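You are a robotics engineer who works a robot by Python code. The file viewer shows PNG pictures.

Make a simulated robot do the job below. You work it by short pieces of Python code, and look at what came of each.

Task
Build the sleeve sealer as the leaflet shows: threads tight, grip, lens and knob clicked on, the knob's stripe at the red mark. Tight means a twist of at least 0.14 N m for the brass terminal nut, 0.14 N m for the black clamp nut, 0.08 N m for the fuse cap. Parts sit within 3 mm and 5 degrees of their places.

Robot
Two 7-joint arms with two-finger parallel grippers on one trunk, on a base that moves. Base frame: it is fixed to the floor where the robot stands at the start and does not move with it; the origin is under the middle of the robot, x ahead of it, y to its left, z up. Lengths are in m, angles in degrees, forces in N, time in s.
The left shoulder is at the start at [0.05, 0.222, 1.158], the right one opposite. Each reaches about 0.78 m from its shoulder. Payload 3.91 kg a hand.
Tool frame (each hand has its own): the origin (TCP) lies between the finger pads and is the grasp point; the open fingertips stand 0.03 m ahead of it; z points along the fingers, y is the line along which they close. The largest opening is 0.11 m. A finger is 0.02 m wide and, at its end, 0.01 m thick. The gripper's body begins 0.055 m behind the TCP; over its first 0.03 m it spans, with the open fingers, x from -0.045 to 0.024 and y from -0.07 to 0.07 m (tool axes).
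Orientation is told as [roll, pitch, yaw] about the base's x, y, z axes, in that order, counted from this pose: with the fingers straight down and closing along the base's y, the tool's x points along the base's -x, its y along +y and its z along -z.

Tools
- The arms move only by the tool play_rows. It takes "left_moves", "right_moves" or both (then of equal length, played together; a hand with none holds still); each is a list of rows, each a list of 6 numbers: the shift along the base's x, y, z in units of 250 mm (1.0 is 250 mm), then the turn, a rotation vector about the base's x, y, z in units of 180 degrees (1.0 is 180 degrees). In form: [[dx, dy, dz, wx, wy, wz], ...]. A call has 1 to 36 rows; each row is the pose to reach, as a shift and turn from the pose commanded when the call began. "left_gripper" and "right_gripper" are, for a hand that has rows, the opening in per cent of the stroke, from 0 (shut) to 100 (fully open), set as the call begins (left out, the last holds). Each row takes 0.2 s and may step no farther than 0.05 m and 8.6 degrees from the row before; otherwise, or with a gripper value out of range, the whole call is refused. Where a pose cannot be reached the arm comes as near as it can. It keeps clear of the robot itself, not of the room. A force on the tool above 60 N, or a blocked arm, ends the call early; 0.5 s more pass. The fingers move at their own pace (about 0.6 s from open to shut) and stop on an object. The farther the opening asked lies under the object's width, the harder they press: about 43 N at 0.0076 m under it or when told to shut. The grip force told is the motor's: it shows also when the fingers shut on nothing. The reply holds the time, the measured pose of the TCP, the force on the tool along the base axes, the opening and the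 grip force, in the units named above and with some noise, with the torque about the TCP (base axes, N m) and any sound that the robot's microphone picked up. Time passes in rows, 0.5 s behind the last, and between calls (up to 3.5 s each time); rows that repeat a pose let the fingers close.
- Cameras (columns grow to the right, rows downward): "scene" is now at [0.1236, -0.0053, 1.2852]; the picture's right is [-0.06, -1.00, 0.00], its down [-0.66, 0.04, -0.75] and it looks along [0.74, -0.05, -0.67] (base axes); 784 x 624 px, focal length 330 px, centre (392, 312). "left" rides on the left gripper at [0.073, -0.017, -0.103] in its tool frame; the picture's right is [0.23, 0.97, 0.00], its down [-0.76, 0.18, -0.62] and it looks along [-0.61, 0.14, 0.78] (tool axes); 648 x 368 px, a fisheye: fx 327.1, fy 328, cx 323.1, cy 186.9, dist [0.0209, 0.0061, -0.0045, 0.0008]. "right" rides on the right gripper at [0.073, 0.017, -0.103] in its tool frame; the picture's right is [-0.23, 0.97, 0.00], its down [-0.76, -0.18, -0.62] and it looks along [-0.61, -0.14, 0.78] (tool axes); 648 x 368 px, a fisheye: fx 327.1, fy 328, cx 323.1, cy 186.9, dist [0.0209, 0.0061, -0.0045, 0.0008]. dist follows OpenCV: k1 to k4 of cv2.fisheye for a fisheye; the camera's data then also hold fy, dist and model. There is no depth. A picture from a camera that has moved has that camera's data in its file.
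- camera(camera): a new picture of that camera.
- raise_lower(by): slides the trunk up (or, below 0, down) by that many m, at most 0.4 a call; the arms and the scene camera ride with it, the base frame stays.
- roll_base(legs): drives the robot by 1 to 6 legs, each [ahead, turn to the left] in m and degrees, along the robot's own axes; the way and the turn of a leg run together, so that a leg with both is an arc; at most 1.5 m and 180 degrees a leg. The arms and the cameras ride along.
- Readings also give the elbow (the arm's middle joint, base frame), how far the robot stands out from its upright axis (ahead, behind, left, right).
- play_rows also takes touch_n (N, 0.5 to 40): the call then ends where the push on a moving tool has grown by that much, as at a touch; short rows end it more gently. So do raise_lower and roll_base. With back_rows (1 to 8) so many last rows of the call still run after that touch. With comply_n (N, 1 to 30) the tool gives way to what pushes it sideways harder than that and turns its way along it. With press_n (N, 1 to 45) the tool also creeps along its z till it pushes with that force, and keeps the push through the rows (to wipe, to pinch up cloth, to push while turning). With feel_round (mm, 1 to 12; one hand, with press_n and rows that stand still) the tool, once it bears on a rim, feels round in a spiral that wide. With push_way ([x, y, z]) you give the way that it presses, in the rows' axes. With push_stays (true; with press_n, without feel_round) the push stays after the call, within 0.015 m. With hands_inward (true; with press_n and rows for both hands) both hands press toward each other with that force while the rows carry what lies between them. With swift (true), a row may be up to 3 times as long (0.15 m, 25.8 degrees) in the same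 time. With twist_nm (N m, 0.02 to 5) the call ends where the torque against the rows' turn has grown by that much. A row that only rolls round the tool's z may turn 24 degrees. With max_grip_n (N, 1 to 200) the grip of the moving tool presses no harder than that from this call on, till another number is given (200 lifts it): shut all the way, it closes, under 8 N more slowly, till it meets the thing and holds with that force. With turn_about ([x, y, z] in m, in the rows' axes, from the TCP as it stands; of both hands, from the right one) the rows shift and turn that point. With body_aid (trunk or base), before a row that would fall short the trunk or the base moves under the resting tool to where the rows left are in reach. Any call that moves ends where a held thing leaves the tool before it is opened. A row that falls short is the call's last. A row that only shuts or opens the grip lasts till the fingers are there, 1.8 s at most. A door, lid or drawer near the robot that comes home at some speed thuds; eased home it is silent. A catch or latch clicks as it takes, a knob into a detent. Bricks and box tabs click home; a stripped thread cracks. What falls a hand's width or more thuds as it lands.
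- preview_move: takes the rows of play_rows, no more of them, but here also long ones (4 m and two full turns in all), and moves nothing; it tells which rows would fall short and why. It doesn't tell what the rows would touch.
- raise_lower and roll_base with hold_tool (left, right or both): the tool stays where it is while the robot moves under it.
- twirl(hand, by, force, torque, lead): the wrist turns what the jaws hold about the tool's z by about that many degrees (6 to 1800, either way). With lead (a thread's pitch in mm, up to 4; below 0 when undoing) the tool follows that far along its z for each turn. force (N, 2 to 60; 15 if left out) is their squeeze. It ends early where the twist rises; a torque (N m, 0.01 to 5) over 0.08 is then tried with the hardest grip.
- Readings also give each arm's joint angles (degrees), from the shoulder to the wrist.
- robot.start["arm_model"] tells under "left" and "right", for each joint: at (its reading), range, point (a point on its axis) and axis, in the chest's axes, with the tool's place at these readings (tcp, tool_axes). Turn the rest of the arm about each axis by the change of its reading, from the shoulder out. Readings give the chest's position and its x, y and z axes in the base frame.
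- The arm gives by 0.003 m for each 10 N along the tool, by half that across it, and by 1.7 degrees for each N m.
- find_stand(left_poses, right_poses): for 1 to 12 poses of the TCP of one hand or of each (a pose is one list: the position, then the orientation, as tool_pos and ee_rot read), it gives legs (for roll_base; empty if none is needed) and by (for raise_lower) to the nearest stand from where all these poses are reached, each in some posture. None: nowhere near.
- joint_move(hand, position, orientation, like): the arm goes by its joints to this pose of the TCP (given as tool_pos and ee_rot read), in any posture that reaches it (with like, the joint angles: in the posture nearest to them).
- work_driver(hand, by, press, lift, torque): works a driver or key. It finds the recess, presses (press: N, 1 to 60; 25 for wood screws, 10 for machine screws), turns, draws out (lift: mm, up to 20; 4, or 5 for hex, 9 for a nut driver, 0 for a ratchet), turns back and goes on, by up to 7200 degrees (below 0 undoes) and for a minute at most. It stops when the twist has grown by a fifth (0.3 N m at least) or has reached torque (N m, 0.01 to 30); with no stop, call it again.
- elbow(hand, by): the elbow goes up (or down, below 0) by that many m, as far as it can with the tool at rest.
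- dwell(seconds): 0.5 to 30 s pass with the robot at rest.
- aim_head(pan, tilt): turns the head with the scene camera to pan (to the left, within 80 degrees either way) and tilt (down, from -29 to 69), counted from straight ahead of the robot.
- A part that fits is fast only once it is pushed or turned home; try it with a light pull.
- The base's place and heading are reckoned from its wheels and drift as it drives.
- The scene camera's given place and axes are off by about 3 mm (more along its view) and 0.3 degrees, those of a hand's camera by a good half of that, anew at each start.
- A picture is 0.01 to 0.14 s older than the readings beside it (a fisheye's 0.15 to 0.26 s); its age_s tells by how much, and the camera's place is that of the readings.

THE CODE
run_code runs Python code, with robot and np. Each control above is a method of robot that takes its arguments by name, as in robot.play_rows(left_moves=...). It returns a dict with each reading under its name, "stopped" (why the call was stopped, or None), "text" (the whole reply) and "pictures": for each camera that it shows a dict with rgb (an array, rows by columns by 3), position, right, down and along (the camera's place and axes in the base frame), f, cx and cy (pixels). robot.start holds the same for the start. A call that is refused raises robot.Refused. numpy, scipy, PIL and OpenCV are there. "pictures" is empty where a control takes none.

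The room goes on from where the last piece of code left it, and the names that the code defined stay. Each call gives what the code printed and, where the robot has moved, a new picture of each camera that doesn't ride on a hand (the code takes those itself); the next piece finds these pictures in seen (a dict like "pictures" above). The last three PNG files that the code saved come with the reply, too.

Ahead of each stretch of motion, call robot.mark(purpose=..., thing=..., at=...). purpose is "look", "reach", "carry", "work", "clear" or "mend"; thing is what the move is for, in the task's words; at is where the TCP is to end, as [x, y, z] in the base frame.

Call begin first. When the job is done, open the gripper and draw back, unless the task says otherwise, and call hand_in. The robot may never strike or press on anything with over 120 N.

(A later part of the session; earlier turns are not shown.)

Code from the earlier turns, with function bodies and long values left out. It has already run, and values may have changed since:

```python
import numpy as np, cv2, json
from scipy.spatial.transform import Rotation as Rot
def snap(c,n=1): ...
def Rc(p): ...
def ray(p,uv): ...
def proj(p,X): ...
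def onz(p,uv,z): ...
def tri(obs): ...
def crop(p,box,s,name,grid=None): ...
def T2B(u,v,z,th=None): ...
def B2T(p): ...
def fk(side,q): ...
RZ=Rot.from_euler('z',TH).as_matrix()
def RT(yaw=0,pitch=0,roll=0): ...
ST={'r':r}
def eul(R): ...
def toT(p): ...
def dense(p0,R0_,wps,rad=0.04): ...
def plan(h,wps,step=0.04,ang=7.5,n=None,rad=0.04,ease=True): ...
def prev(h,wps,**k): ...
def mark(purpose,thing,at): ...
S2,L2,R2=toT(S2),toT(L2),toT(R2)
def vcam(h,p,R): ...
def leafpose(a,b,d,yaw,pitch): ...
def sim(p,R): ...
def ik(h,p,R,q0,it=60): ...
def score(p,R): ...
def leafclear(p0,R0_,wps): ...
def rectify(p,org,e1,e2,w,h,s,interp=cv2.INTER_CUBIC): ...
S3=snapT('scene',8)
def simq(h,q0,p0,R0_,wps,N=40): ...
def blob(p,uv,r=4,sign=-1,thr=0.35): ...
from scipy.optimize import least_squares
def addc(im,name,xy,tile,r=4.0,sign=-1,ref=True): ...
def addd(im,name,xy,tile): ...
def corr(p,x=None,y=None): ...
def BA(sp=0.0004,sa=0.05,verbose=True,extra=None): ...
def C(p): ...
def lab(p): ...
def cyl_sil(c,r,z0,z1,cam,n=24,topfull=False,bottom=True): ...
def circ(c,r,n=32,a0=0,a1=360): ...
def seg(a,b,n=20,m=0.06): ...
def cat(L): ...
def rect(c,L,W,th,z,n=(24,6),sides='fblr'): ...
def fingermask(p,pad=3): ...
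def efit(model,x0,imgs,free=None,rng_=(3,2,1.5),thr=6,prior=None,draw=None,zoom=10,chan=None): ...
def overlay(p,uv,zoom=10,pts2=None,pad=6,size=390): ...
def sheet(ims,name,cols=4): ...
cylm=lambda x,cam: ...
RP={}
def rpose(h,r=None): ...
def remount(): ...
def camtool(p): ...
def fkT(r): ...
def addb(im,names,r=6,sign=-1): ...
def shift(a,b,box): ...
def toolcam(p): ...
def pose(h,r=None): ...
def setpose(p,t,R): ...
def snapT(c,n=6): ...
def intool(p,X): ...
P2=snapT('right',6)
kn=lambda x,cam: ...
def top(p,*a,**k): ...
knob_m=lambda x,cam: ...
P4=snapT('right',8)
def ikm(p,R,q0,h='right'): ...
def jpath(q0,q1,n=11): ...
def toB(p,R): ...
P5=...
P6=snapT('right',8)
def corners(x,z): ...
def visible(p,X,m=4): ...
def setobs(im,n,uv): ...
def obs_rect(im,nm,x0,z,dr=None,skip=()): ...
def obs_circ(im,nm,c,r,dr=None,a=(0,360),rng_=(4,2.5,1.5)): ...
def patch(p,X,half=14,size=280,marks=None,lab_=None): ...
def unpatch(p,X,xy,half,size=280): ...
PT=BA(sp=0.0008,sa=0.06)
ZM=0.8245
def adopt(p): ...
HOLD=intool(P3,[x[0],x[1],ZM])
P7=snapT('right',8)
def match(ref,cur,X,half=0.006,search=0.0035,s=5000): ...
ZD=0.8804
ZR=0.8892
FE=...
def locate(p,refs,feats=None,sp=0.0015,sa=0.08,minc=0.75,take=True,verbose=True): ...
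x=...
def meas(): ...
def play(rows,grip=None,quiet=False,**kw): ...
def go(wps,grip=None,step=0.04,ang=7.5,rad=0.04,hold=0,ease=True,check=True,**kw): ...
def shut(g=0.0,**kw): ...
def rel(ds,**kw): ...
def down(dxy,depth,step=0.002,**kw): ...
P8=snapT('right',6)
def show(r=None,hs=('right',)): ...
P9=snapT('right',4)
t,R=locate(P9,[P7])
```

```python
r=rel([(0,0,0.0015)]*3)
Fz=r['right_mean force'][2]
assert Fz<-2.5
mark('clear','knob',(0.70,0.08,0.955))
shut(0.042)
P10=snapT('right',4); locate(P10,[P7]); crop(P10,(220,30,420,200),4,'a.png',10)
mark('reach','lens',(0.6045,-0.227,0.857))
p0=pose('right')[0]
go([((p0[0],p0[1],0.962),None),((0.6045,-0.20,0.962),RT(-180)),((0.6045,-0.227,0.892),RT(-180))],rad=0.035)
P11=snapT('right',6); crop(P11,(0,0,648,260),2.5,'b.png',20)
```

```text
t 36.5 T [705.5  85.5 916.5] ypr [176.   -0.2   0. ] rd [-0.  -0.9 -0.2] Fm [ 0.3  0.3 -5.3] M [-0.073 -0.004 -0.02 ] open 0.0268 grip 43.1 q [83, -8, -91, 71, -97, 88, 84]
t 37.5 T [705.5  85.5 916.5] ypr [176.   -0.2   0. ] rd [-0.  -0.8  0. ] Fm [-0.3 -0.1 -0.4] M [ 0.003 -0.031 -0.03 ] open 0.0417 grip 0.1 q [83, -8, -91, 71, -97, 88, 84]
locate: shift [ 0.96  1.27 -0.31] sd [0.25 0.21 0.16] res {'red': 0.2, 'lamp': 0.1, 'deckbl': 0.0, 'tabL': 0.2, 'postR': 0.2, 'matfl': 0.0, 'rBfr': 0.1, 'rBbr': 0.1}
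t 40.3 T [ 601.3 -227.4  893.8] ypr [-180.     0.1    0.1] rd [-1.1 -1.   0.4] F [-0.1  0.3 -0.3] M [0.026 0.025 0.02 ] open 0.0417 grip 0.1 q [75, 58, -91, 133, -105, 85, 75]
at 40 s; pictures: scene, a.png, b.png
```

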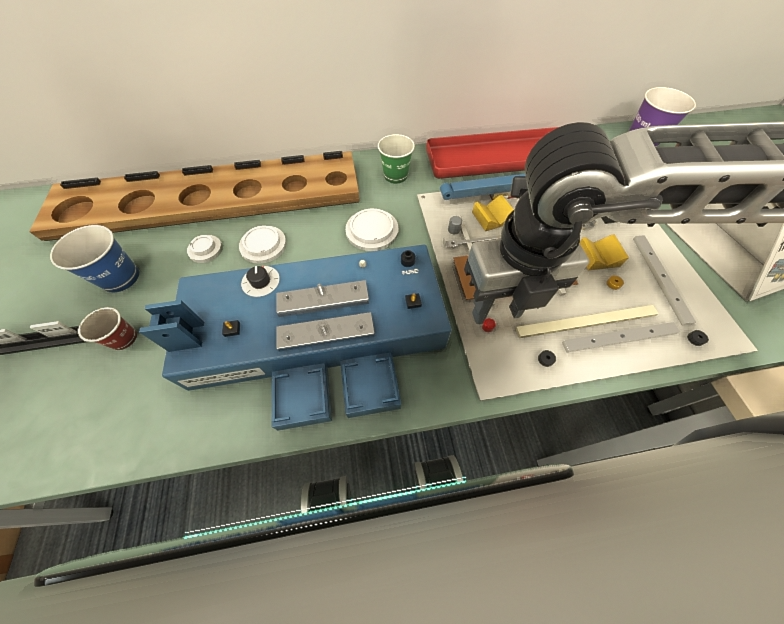

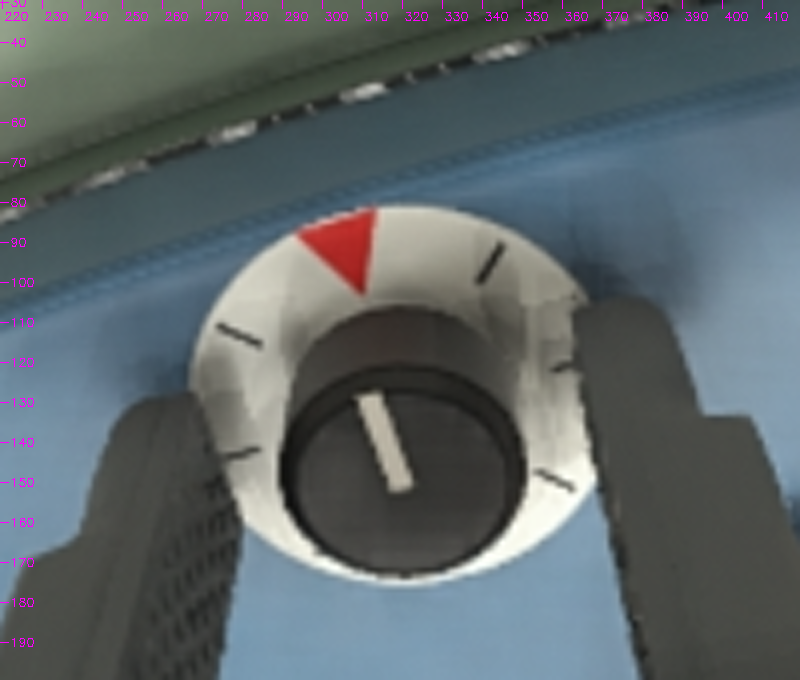

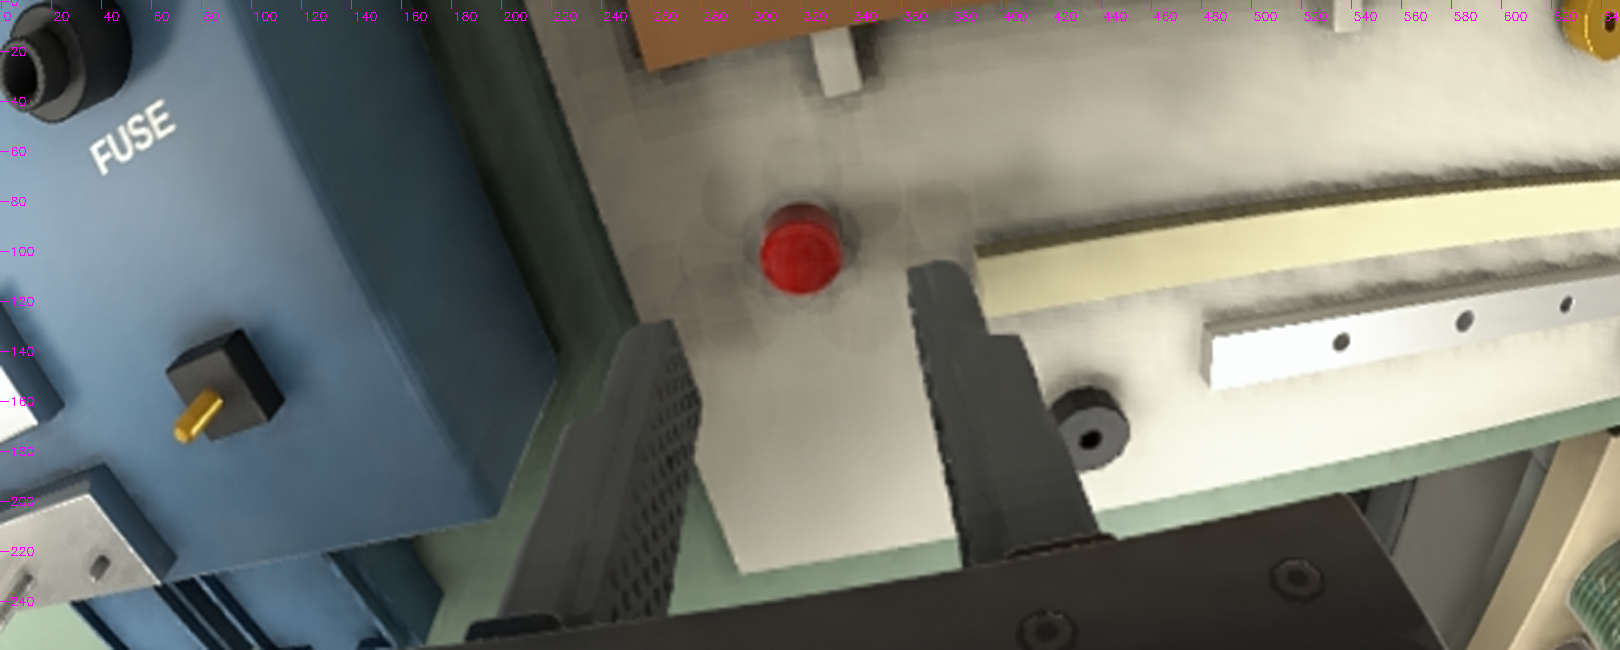

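```python
FM={k:PT[k] for k in ['sh1','sh2','sh3','sh4','sh5','sh6','b1a','b1b','b1c','b2a','b2b','b2c','n1','n2','br1','br2']}
FM.update(shfl=(0.653,-0.207,0.833),shfr=(0.650,-0.386,0.833))
FA=dict(FE); FA.update(FM)
t,R=locate(P11,[P5,P4,P2],FA); print(t*1000)
red=lambda f: f[...,0]-f[...,1]
dr=[]; x,info=efit(cylm,[0.6045,-0.227,0.009,ZM,0.837],[P11,P5,P4],free=[0,1,2,4],rng_=(5,3,2),draw=dr,chan=red,thr=3); print(x*1000,info); LE=x
go([((x[0],x[1],ZM+0.033),RT(-180))],step=0.02); shut()
P12=snapT('right',6); t,R=locate(P12,[P11],FA); print(t*1000)
x,info=efit(cylm,LE,[P12],free=[0,1],rng_=(4,2),draw=dr,chan=red,thr=3); HOLD=intool(P12,[x[0],x[1],ZM]); print(x*1000,HOLD*1000)
sheet(dr,'a.png')
```

```text
locate: shift [1.27 1.19 2.27] sd [0.32 0.23 0.17] res {'fusetxt': 0.2, 'postR': 0.3, 'b1a': 0.1, 'b1b': 0.1, 'b1c': 0.0, 'shfl': 0.2}
[ 602.57853534 -226.14488829  896.05438477]
[ 605.07307228 -226.93917145    8.46250133  824.5         837.27305941] (164, 0.26)
t 41.5 T [ 605.3 -227.1  857.1] ypr [-180.     0.     0.1] rd [ 1.2 -0.4 -1.2] F [ 0.2 -0.4 -0.2] M [-0.003  0.031  0.03 ] open 0.0417 grip 0.1 q [72, 57, -96, 130, -111, 81, 75]
t 42.1 T [ 605.3 -227.3  857.1] ypr [-180.     0.     0.1] rd [ 0.3 -1.9 -0.5] Fm [-0.1  0.3 -0.3] M [-0.01   0.002  0.02 ] open 0.0169 grip 43.3 q [72, 57, -96, 130, -111, 81, 75]
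locate: shift [ 0.73 -0.85 -1.57] sd [0.24 0.21 0.15] res {'postR': 0.1, 'b1a': 0.1, 'b1b': 0.1, 'shfl': 0.1}
[ 606.11352567 -228.03821014  855.46434924]
[ 604.87660549 -227.7587602     8.46250133  824.5         837.27305941] [-1.24015181 -0.29095137 30.96411404]
at 42 s; pictures: scene, a.png
```

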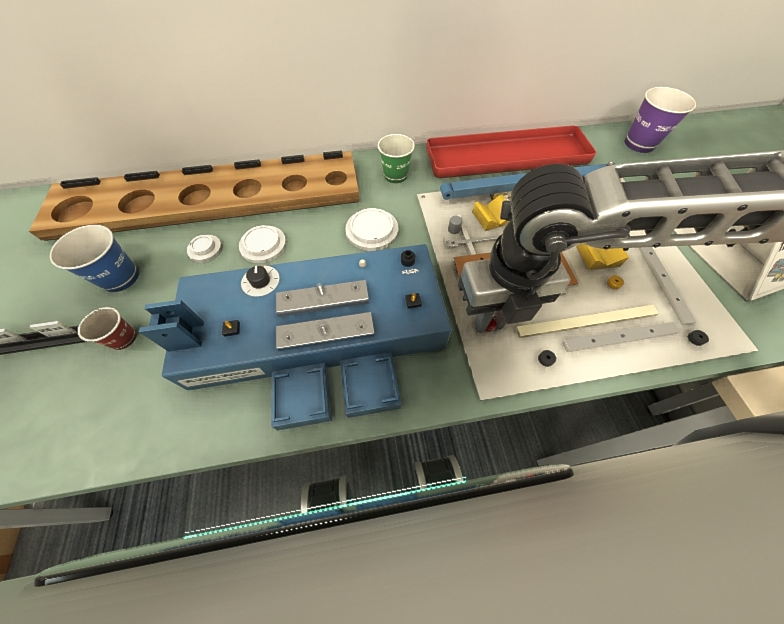

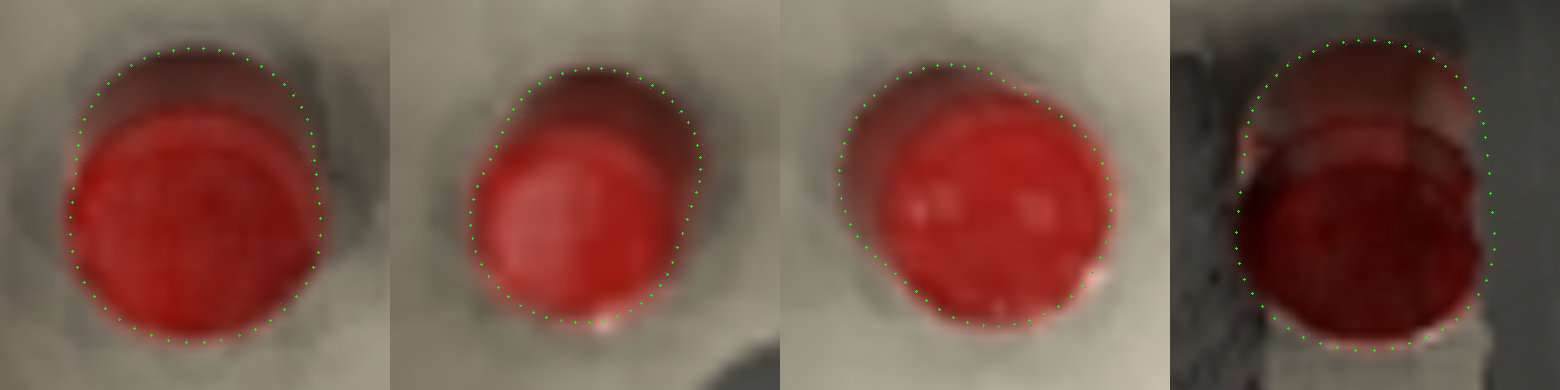

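```python
HOLD[0]=-0.00114
dr=[]
lampm=lambda x,cam: cat([cyl_sil(x[:2],x[2],ZD,x[3],cam)])
x,info=efit(lampm,[0.7073,-0.0584,0.0047,0.8865],[P5,P6,P7,P8],rng_=(3,2,1.5),draw=dr); print(x*1000,info); LAMP=np.array([x[0],x[1]])
sheet(dr,'a.png')
LAMP=0.5*(LAMP+PT['lamptop'][:2])
Rk=RT(-180); aim=np.r_[LAMP,0.8945]-Rk@HOLD
mark('carry','lens',aim-[0,0,0.014])
p0=pose('right')[0]
go([((p0[0],p0[1],0.955),None),((aim[0],aim[1],0.955),Rk),(aim,Rk)],rad=0.03)
P13=snapT('right',6); t,R=locate(P13,[P6,P5,P7],FA); print('lens bottom',(t+R@HOLD)*1000,'lamp',LAMP*1000)
crop(P13,(0,0,648,260),2.5,'b.png',20)
```

```text
[707.71548549 -58.00826491   4.84472388 886.28702194] (220, 0.26)
t 44.7 T [708.4 -58.8 925.9] ypr [-180.     0.     0.1] rd [-0.2  0.   0.1] F [ 0.2  0.4 -0.5] M [ 0.007  0.029 -0.02 ] open 0.0169 grip 42.8 q [83, 20, -89, 98, -97, 90, 78]
locate: shift [ 0.53  0.52 -0.52] sd [0.5  0.28 0.24] res {'red': 0.1, 'tickR': 0.1, 'tickR2': 0.1, 'tabL': 2.1, 'sh4': 0.1, 'sh5': 0.0}
lens bottom [707.82686794 -57.95295588 894.46369877] lamp [707.51457524 -58.20484621]
at 45 s; pictures: scene, a.png, b.png
```

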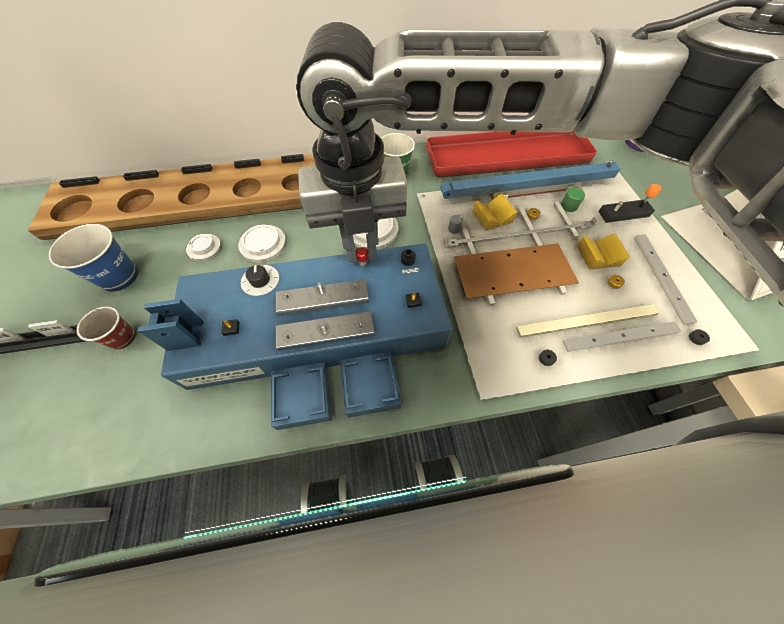

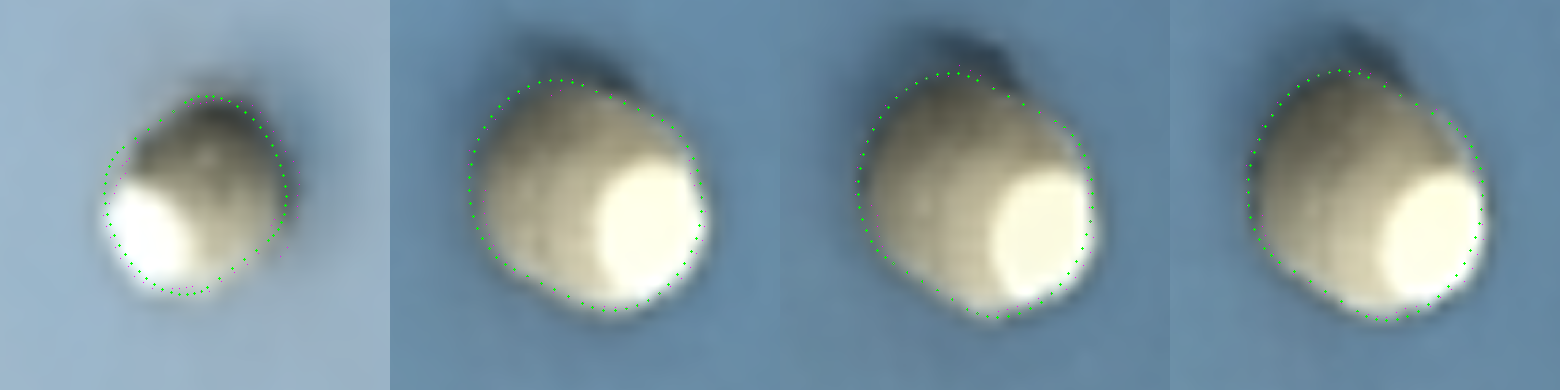

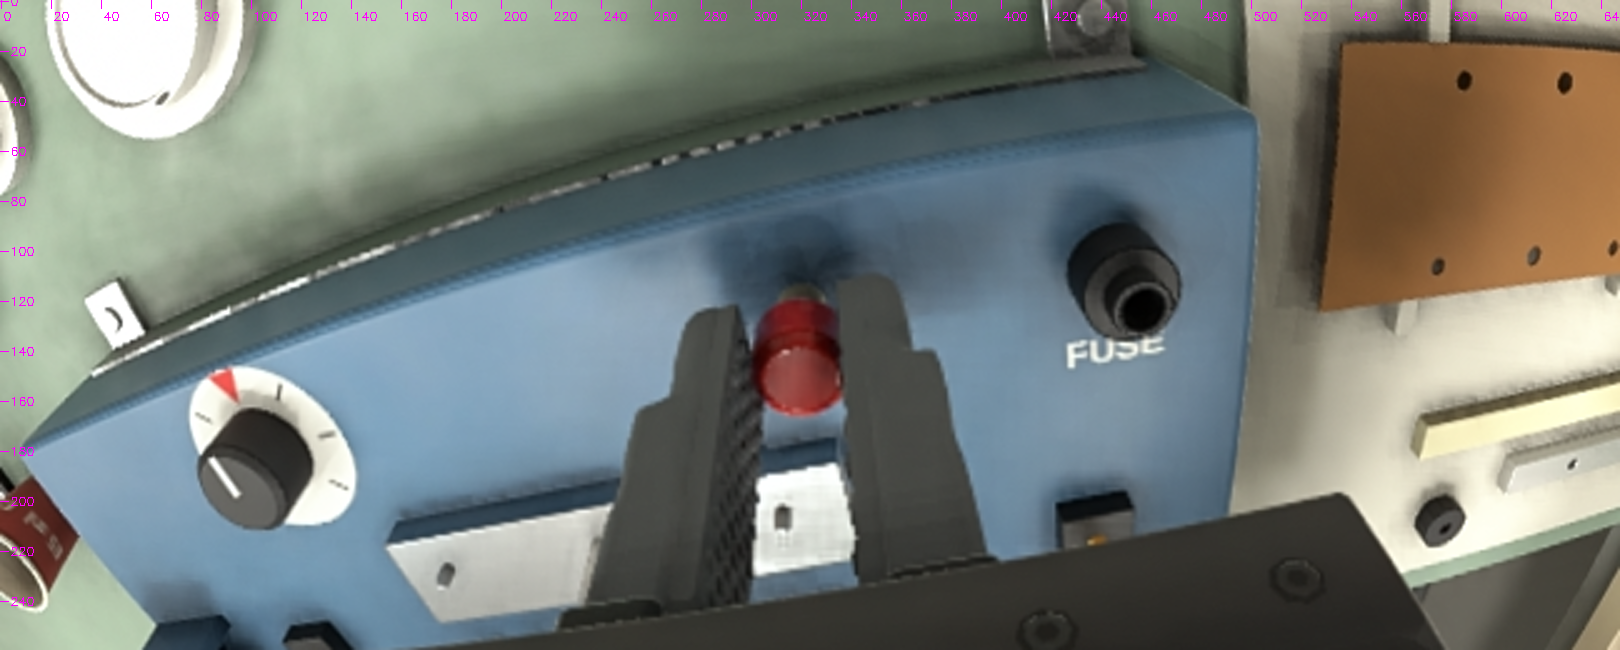

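```python
e=LAMP-(t+R@HOLD)[:2]
mark('work','lens',aim-[0,0,0.014])
r=down(e,0.0175,step=0.0022,touch_n=12)
P14=snapT('right',4); t,R=locate(P14,[P13],FA); print('lens bottom',(t+R@HOLD)*1000)
def pull(F=4.5):
    f=ST['r'].get('right_mean force',ST['r']['right_force'])[2]; d=(max(f,0)+F)/2.2
    return rel([(0,0,d*0.6)]+[(0,0,d)]*3)
if 'snap' in r['text'] or 'click' in r['text']:
    r=pull(); P15=snapT('right',4); t,R=locate(P15,[P13],FA); print('lens bottom',(t+R@HOLD)*1000)
crop(P14,(220,60,420,200),5,'a.png',10)
```

```text
t 46.8 T [707.8 -59.1 911.1] ypr [179.9  -0.1  -0. ] rd [-0.7  0.3  0.1] F [0.3 1.1 7.2] M [-0.003  0.031  0.04 ] open 0.0169 grip 42.9 q [81, 20, -90, 98, -99, 88, 78]
  > heard: snap
locate: shift [ 1.02  0.66 -0.06] sd [0.2  0.24 0.11] res {'red': 0.1, 'tickL': 0.0, 'tickR': 0.1, 'tickL2': 2.4, 'tickR2': 0.1, 'fusetxt': 0.5, 'fusehole': 0.5, 'tabL': 0.2, 'rBbl': 0.3, 'sh1': 0.1, 'sh2': 0.1, 'sh4': 0.2, 'sh5': 0.0, 'b1a': 0.0, 'shfl': 0.3}
lens bottom [707.83438531 -58.07364906 880.0249242 ]
Traceback (most recent call last):
  File "code46", line 10, in <module>
    r=pull(); P15=snapT('right',4); t,R=locate(P15,[P13],FA); print('lens bottom',(t+R@HOLD)*1000)
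  File "code46", line 8, in pull
    return rel([(0,0,d*0.6)]+[(0,0,d)]*3)
  File "code41", line 28, in rel
    return play([[float(x) for x in np.r_[RZ@np.array(d[:3])/0.25,0,0,(d[3]/180 if len(d)>3 else 0)]] for d in ds],**kw)
  File "code41", line 9, in play
    r=robot.play_rows(**a,**kw); ST['r']=r; m,M=meas()
Refused: 12.763636363636362 is not a number from -6 to 6
at 47 s; pictures: scene
```

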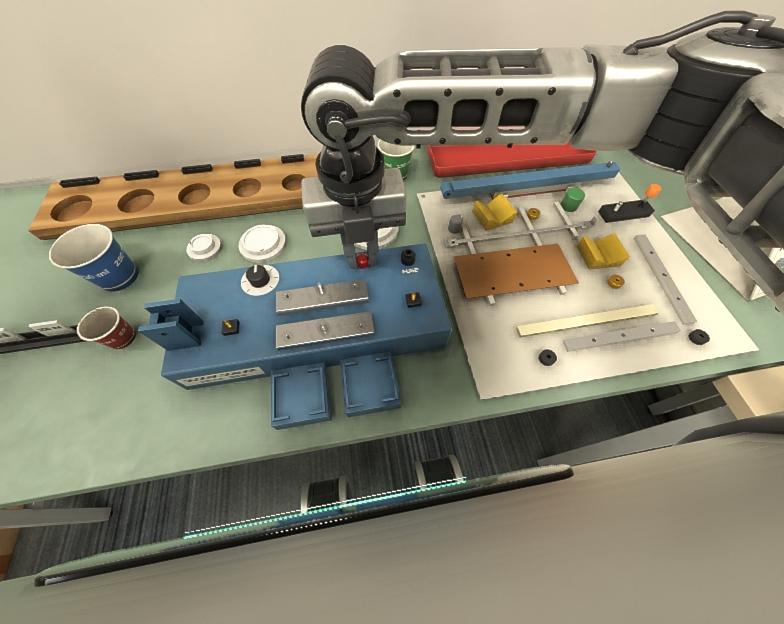

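```python
_rel0=rel
def rel(ds,**kw):
    assert np.abs(np.array([d[:3] for d in ds])).max()<0.08
    return _rel0(ds,**kw)
def pull(F=4.5):
    f=ST['r'].get('right_mean force',ST['r']['right_force'])[2]; d=(max(f,0)+F)/2200
    return rel([(0,0,d*0.6)]+[(0,0,d)]*3)
r=pull(); P15=snapT('right',4); t,R=locate(P15,[P13],FA); print('lens bottom',(t+R@HOLD)*1000)
S6=snapT('scene',8)
ims=[patch(p,(0.785,-0.535,0.85),half=h,size=780) for p,h in ((S3,35),(L2,24))]
sheet(ims,'a.png',2)
```

```text
t 47.6 T [708.  -59.1 911.9] ypr [179.9  -0.1  -0.2] rd [-0.8  0.3 -0.7] Fm [ 0.8  3.7 -4.4] M [ 0.047 -0.021  0.05 ] open 0.0169 grip 43.0 q [81, 20, -90, 98, -99, 88, 78]
locate: shift [ 0.77  0.29 -0.95] sd [0.23 0.23 0.12] res {'red': 0.1, 'tickL': 0.1, 'tickR': 0.0, 'tickL2': 2.4, 'tickR2': 0.1, 'fusetxt': 0.4, 'fusehole': 0.4, 'tabL': 0.2, 'rBbl': 0.2, 'sh1': 0.2, 'sh2': 0.1, 'sh4': 0.2, 'sh5': 0.1, 'b1a': 0.3, 'shfl': 0.2}
lens bottom [707.79558662 -58.06548073 879.98503197]
at 48 s; pictures: scene, a.png
```

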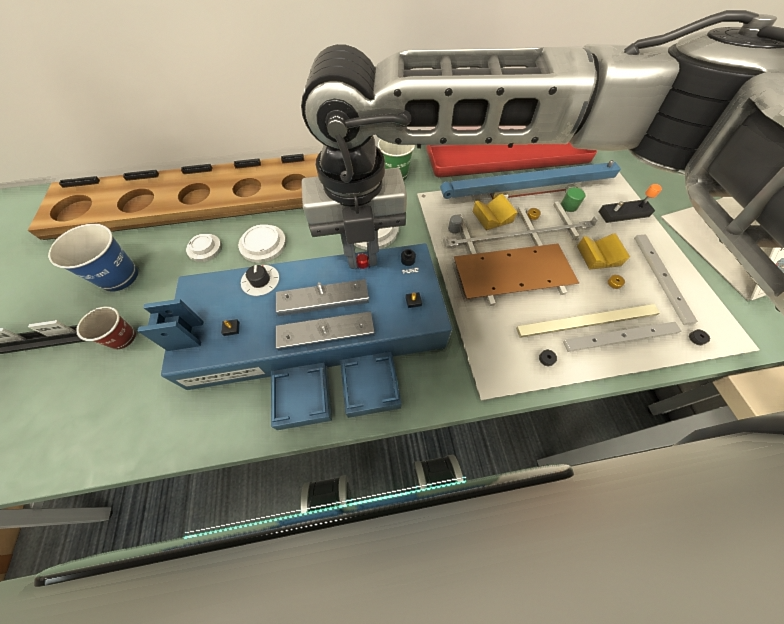

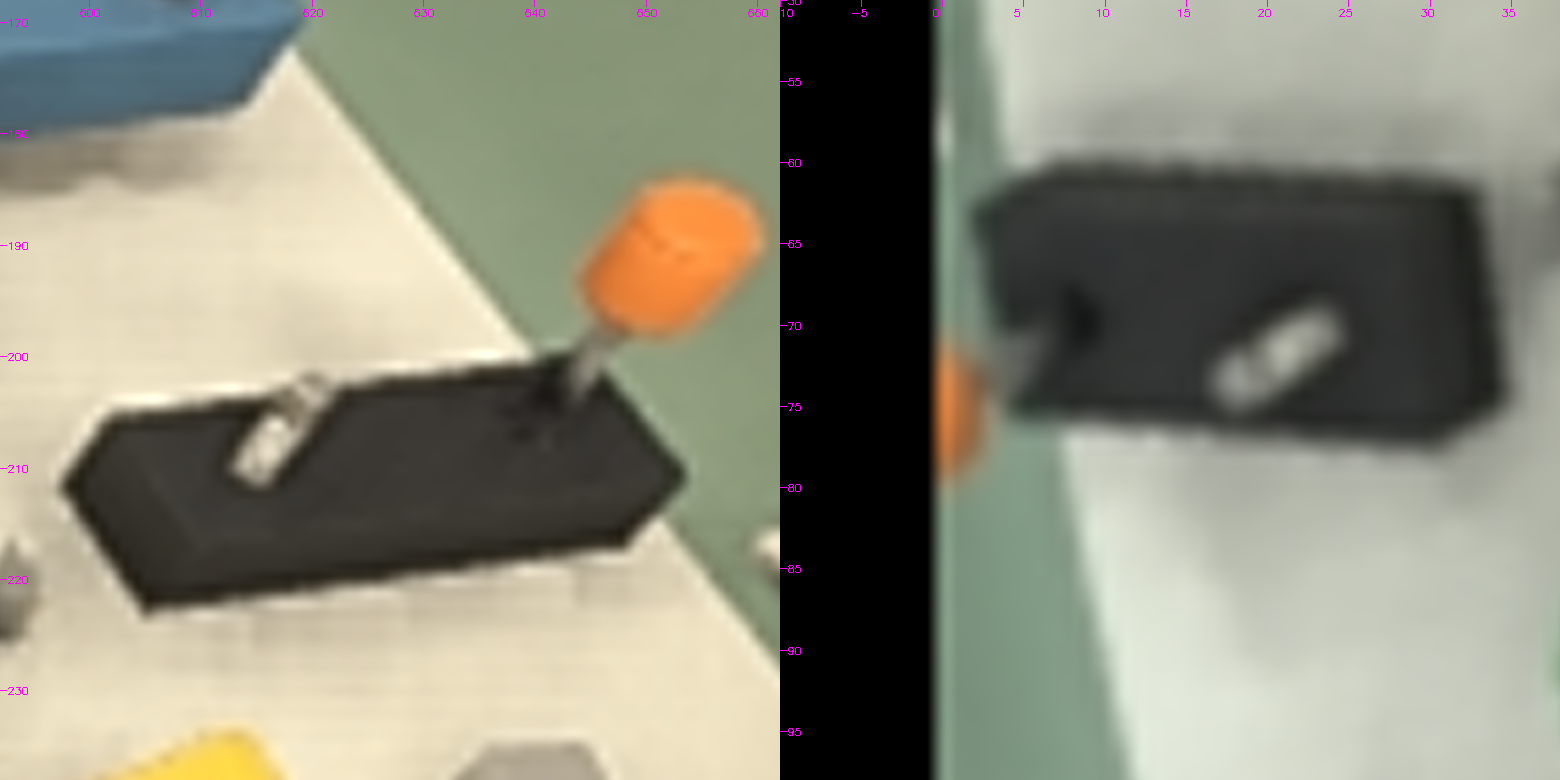

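```python
a=tri([(C(S3),(620.2,203)),(C(L2),(18.2,73.5))]); b=tri([(C(S3),(614.5,210)),(C(L2),(23.3,70))]); print(a,b)
print(onz(C(S3),(605,223),ZM),onz(C(S3),(597.5,211.5),ZM),onz(C(S3),(648,216.8),ZM))
mark('clear','lens',(0.708,-0.058,0.96))
shut(0.032)
p0=pose('right')[0]
FU=(0.783,-0.522)
mark('reach','fuse',(FU[0],FU[1],0.878))
go([((p0[0],p0[1],0.965),None),((FU[0],FU[1]+0.02,0.965),RT(-180)),((FU[0],FU[1],0.925),RT(-180))],rad=0.035)
P16=snapT('right',8); crop(P16,(0,0,648,260),2.5,'a.png',20); crop(P16,(270,30,450,170),7,'b.png',10)
```

```text
(array([ 0.78202093, -0.51741101,  0.85448516]), [array([-0.2,  0.1]), array([-0.1,  0. ])]) (array([ 0.77995133, -0.51422468,  0.84131068]), [array([ 0., -0.]), array([ 0., -0.])])
[ 0.76766866 -0.49973017  0.8245    ] [ 0.79686984 -0.500312    0.8245    ] [ 0.76829887 -0.58391503  0.8245    ]
t 48.6 T [708.8 -58.6 911. ] ypr [179.7  -0.1  -0.1] rd [-1.5 -0.3  0.1] Fm [0.  0.1 0.3] M [-0.018 -0.037  0.01 ] open 0.0318 grip 0.1 q [81, 19, -90, 97, -99, 88, 78]
t 52.1 T [ 782.8 -525.2  925. ] ypr [-179.9    0.1    0. ] rd [-0.2 -0.8  0.3] F [-1.  -0.4  0.6] M [-0.005  0.022  0.   ] open 0.0318 grip 0.1 q [80, 63, -83, 65, -93, 87, 1]
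at 52 s; pictures: scene, a.png, b.png
```

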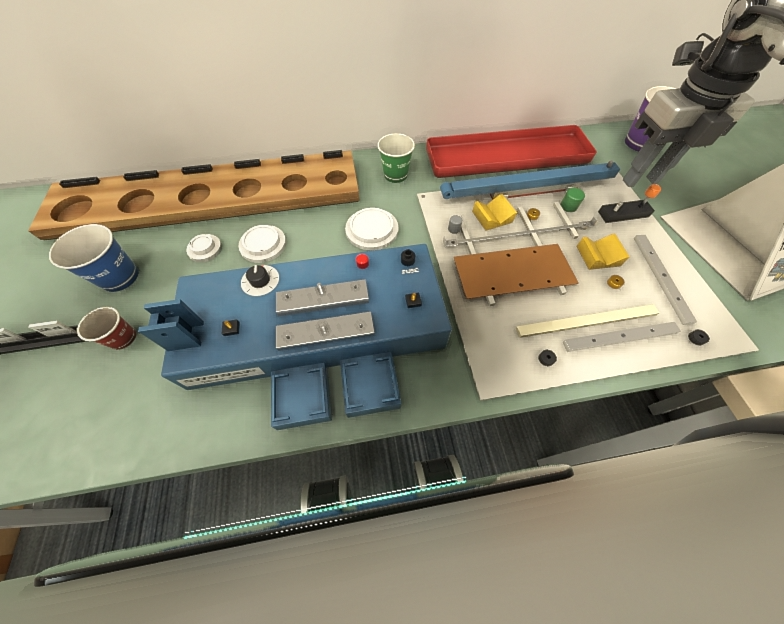

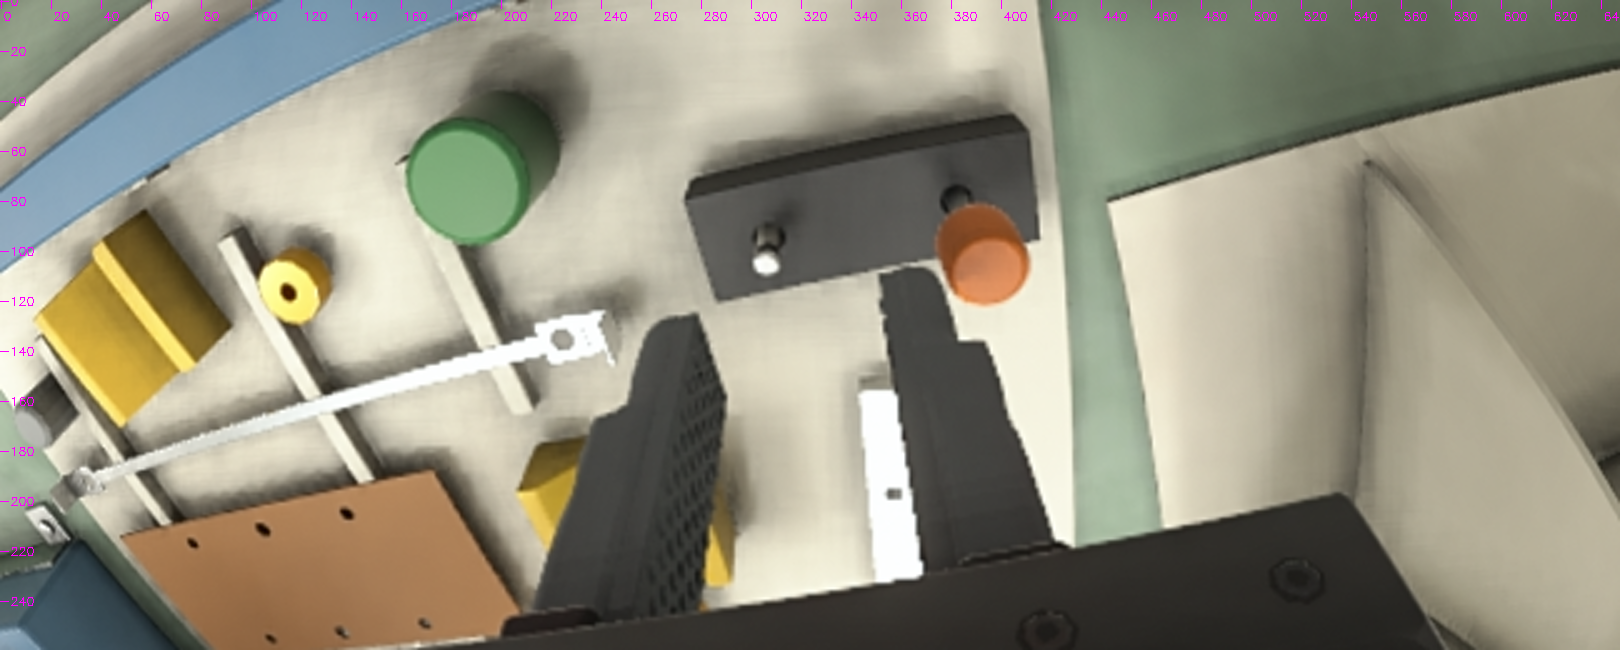

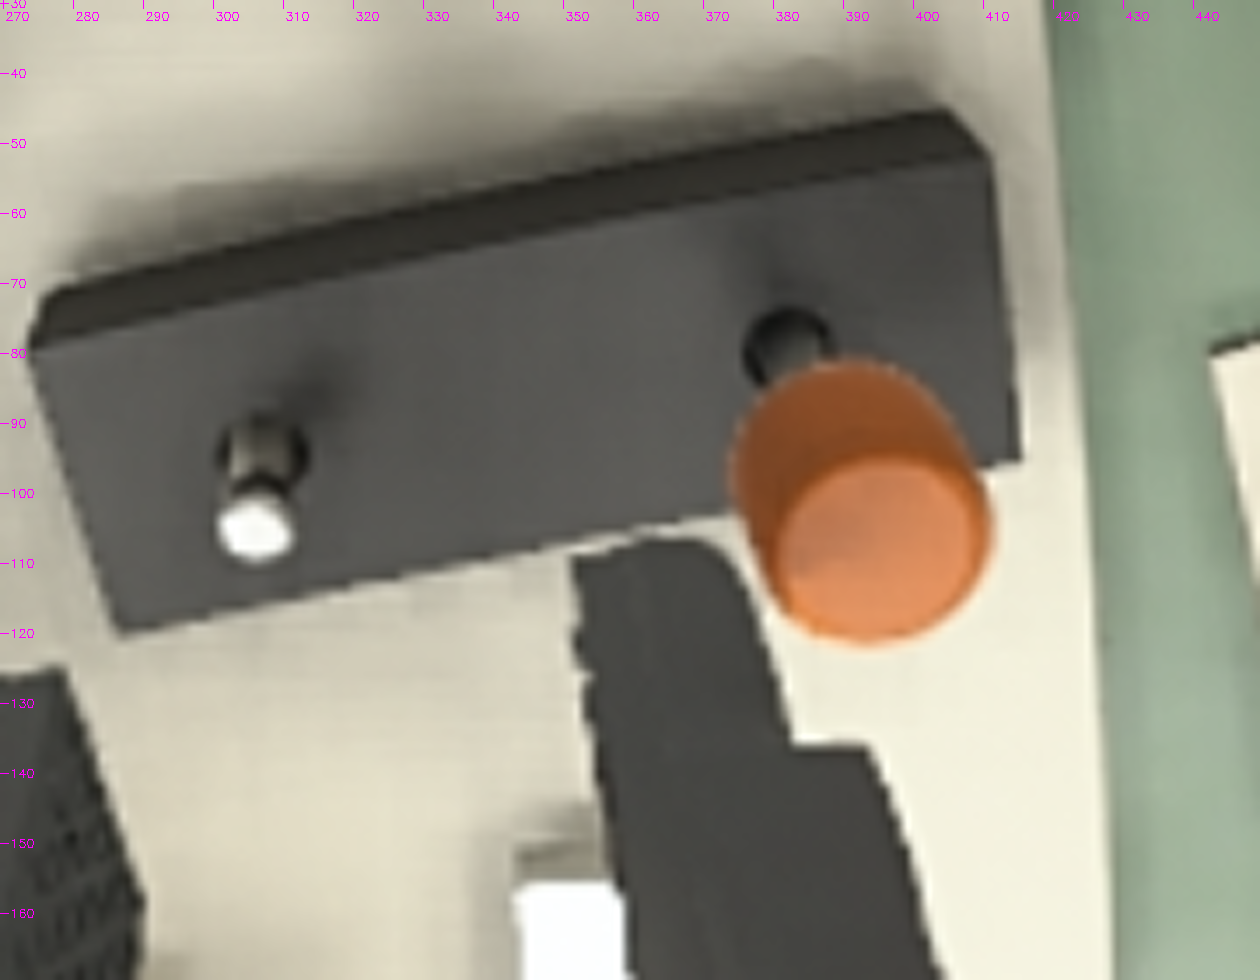

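```python
def pnp(p,ob,sp=0.0015,sa=0.08,take=True):
    X=np.array([o[0] for o in ob]); U=np.array([o[1] for o in ob])
    f=lambda y: np.r_[((proj(corr(p,None,y),X)-U)/0.3).ravel(),y/np.array([sp]*3+[np.radians(sa)]*3)]
    s=least_squares(f,np.zeros(6),loss='cauchy',f_scale=1.5,x_scale=0.001); p['dy']=s.x
    print('pnp shift',(Rc(p)@s.x[:3]*1000).round(2),'res',np.hypot(*(proj(C(p),X)-U).T).round(1))
    if take: return adopt(p)
ob=[(PT[k],blob(P16,uv,4.5)) for k,uv in dict(sh1=(77,217),sh2=(105,211.5),sh3=(138.5,205),sh4=(108,255),sh5=(136.5,253),sh6=(169.5,249.5),br2=(115,116.5),b2a=(357.5,197)).items()]
t,R=pnp(P16,ob); print(t*1000)
FT,e=tri([(C(S3),(620.2,203)),(C(L2),(18.2,73.5)),(C(P16),(305.9,105.0))]); print('fuse top',FT*1000,e)
BK,e=tri([(C(S3),(653.5,210.5)),(C(L2),(2.0,63.5)),(C(P16),(415.2,95.2))]); print('block corner',BK*1000,e)
print('fuse hole',onz(C(P16),(307,94.6),BK[2])*1000,'pin hole',onz(C(P16),(382,79.7),BK[2])*1000)
dr=[]; x,info=efit(cylm,[0.782,-0.563,0.008,0.866,0.886],[P16,S3],rng_=(6,4,2,1.5),draw=dr,chan=lambda f:f[...,0]-f[...,2]); print('pin head',x*1000,info); PINH=x
for nm in ('grip','cap'):
    x,info=efit(cylm,RP[nm],[P16,S3,R2],draw=dr,rng_=(4,2,1.5),free=[0,1,2,4] ); RP[nm]=x; print(nm,x*1000,info)
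sheet(dr,'a.png')
top(P16,0.745,0.785,-0.48,-0.19,0.832,5000,0.01,'b.png')
```

```text
pnp shift [-0.47  0.1   0.54] res [0.1 0.1 0.4 0.4 0.7 0.3 1.6 0.5]
[ 782.31327511 -525.16263937  925.57722013]
fuse top [ 781.20817724 -516.48455991  855.44608348] [array([-0.1,  0.1]), array([-0.2, -0.1]), array([-0.6, -0.5])]
block corner [ 767.71479658 -582.53180762  840.74009434] [array([ 0.1, -0.2]), array([-0.3, -0.5]), array([-1.3, -1.4])]
fuse hole [ 781.11781004 -516.9343996   840.74009434] pin hole [ 780.8463107  -563.73965064  840.74009434]
pin head [ 781.23229177 -563.684395      8.64794741  867.20540966  880.68251804] (112, 0.14)
grip [ 818.647931   -453.81522171   15.77735051  825.42577653  852.58502244] (162, 0.27)
cap [ 800.65676731 -229.31723142   11.08542335  825.98713311  846.48590608] (157, 0.25)
at 52 s; pictures: a.png, b.png
```

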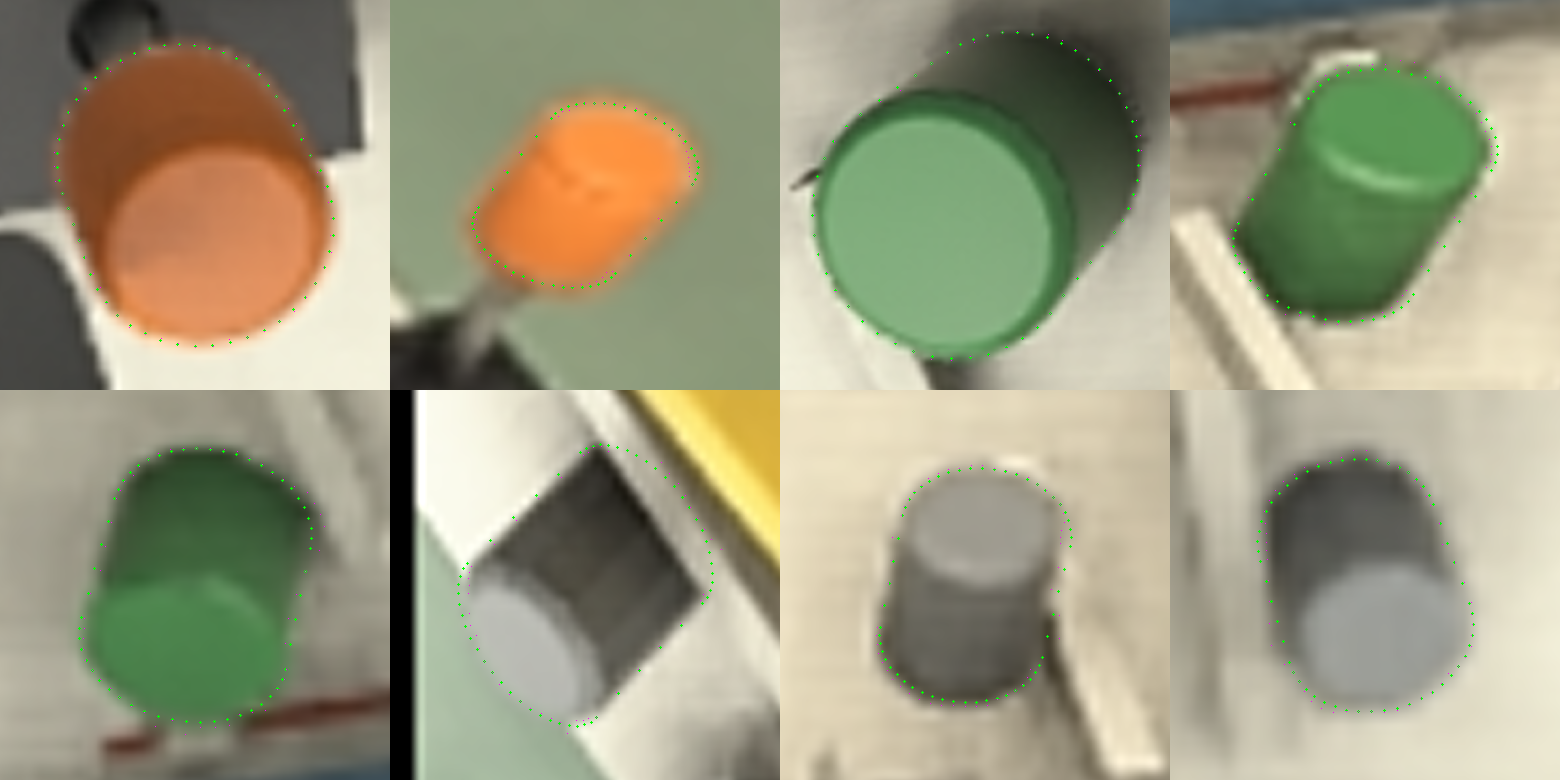

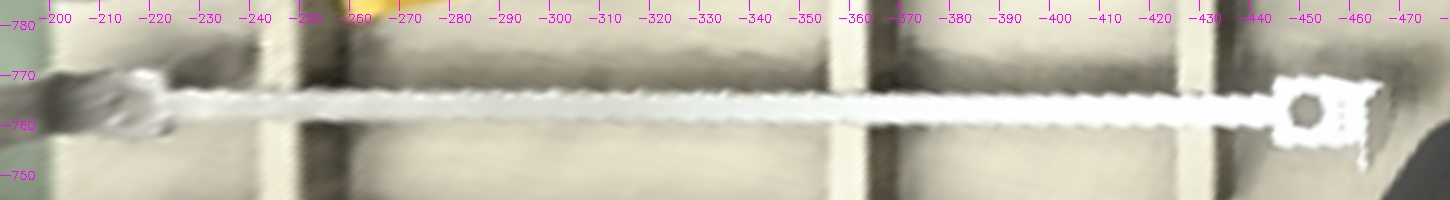

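```python
FU=np.array([0.7811,-0.5168])
mark('reach','fuse',(FU[0],FU[1],0.879))
go([((FU[0],FU[1]-0.0003,0.905),RT(-180)),((FU[0],FU[1]-0.0003,0.879),RT(-180))],step=0.02,grip=0.024)
shut(0,max_grip_n=14)
FB={'blkA':(0.7977,-0.5005,0.8405),'blkB':(0.7965,-0.584,0.8405),'blkD':(0.766,-0.501,0.8405),'pinhead':(0.7812,-0.5637,0.882),'griptop':(0.8186,-0.468,0.853),'elR':(0.763,-0.452,0.832),'stick':(0.8265,-0.363,0.831),'stick2':(0.739,-0.429,0.831)}
FA.update(FB)
P17=snapT('right',8); t,R=locate(P17,[P16],FA); print(t*1000)
crop(P17,(260,80,400,200),7,'b.png',10)
```

```text
t 53.3 T [ 781.3 -517.   879.2] ypr [-179.9    0.1    0. ] rd [0.3 0.2 0.7] F [ 1.   0.4 -0.4] M [0.014 0.017 0.04 ] open 0.0237 grip 0.1 q [75, 62, -84, 65, -93, 81, 2]
t 54.6 T [ 781.3 -517.   879.3] ypr [-179.9    0.     0.1] rd [0.5 0.5 0.6] Fm [-0.1 -0.1  0. ] M [-0.022 -0.005  0.01 ] open 0.0052 grip 24.4 q [75, 62, -84, 65, -93, 80, 3]
locate: shift [0.26 1.   0.58] sd [0.22 0.38 0.24] res {'postR': 0.0, 'sh1': 0.4, 'sh2': 0.1, 'sh3': 0.2, 'br2': 0.1, 'blkA': 2.5, 'blkB': 0.3, 'griptop': 0.9, 'elR': 0.2, 'stick': 0.1}
[ 782.00050739 -516.06458698  879.53614485]
at 55 s; pictures: scene, b.png
```

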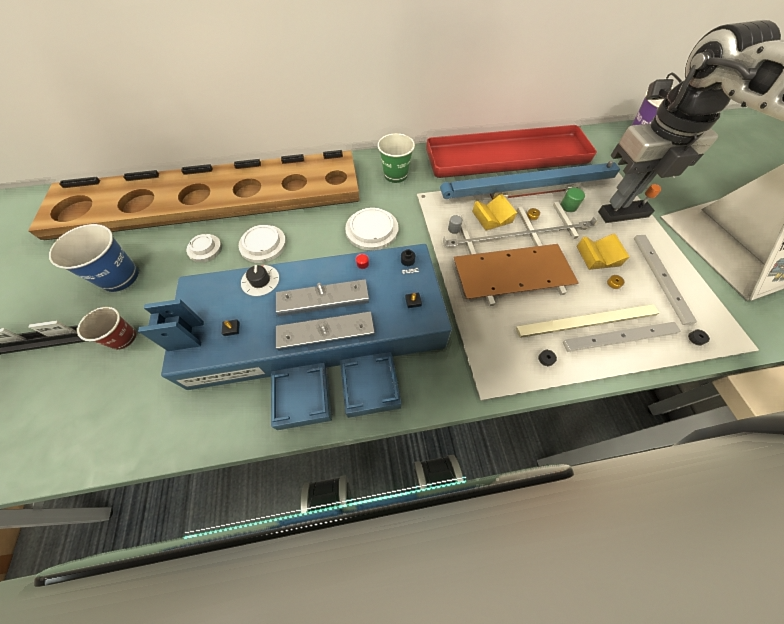

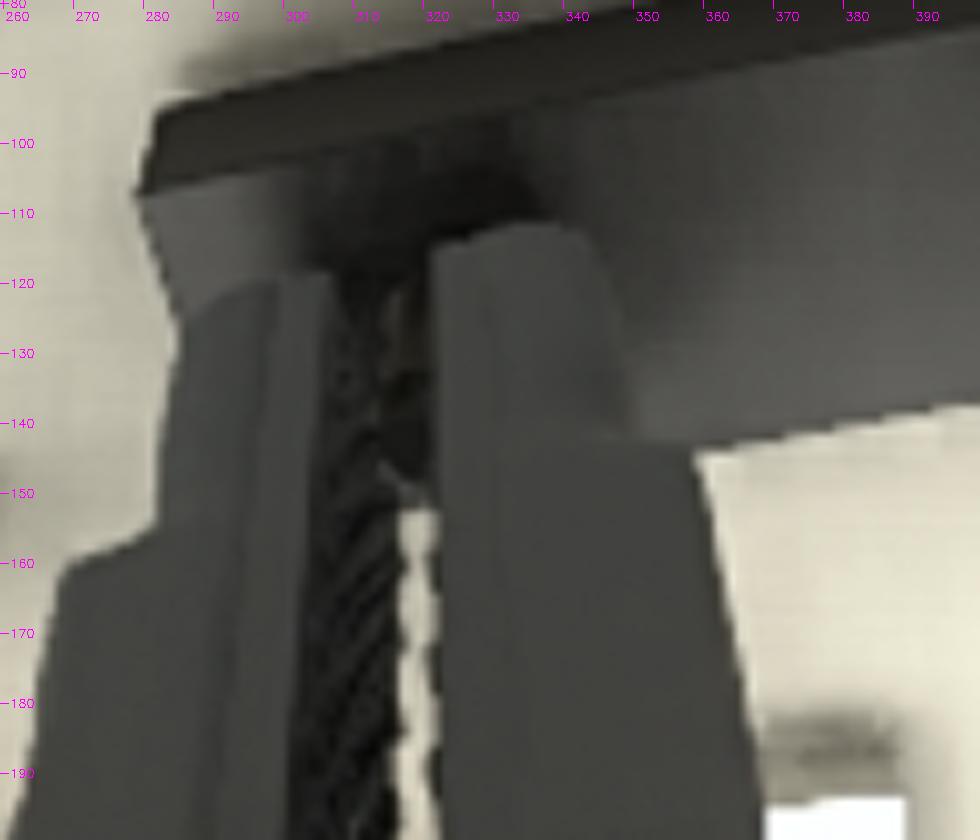

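```python
HOLD=np.array([-0.0009,-0.00026,0.055])
dr=[]
x,info=efit(lambda x,cam: cat([cyl_sil(x[:2],x[2],ZD,x[3],cam)]),[0.7021,-0.1234,0.0097,0.892],[P13,P14,P5],draw=dr,rng_=(3,2,1.5),chan=lambda f:f[...,2]); print('holder body',x*1000,info); FH=x
sheet(dr,'c.png')
FHc=0.5*(x[:2]+PT['fusehole'][:2])
Rk=RT(-180); aim=np.r_[FHc,0.906]-Rk@HOLD
mark('carry','fuse',aim-[0,0,0.026])
p0=pose('right')[0]
rows=plan('right',[((p0[0],p0[1],0.975),None),((aim[0],aim[1],0.98),Rk),(aim,Rk)],rad=0.04)
rows=[[0,0,0.008/0.25,0,0,0]]+rows
play(rows)
P18=snapT('right',8); t,R=locate(P18,[P13,P5,P6],FA); print('fuse bottom',(t+R@HOLD)*1000,FHc*1000)
S7=snapT('scene',8)
mk=[t+R@(HOLD-[0,0,k]) for k in(0,0.01,0.02)]+[np.r_[FHc,0.8985]]
sheet([patch(P18,np.r_[FHc,0.905],half=30,size=780,marks=mk),patch(S7,np.r_[FHc,0.905],half=20,size=780,marks=mk)],'a.png',2)
```

```text
holder body [ 702.65055403 -123.2633261    10.42724729  892.31447158] (167, 0.23)
t 58.0 T [ 701.5 -123.1  962.4] ypr [-179.9    0.1   -0.1] rd [-0.7 -0.1  0.6] F [ 0.1 -0.8 -0.8] M [-0.01   0.002  0.02 ] open 0.0052 grip 14.0 q [85, 32, -85, 107, -93, 94, 75]
locate: shift [0.64 2.36 1.58] sd [0.41 0.31 0.19] res {'red': 0.1, 'tickR': 0.1, 'tickL2': 3.0, 'tickR2': 0.0, 'rBbr': 0.3, 'sh1': 0.2, 'sh2': 0.2, 'sh4': 0.1, 'sh5': 0.2, 'sh6': 0.2, 'b1a': 0.2, 'b1b': 0.2, 'b1c': 0.1, 'shfr': 0.1}
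fuse bottom [ 701.11042782 -120.52390401  909.04610705] [ 702.38982084 -123.35126541]
at 58 s; pictures: scene, c.png, a.png
```

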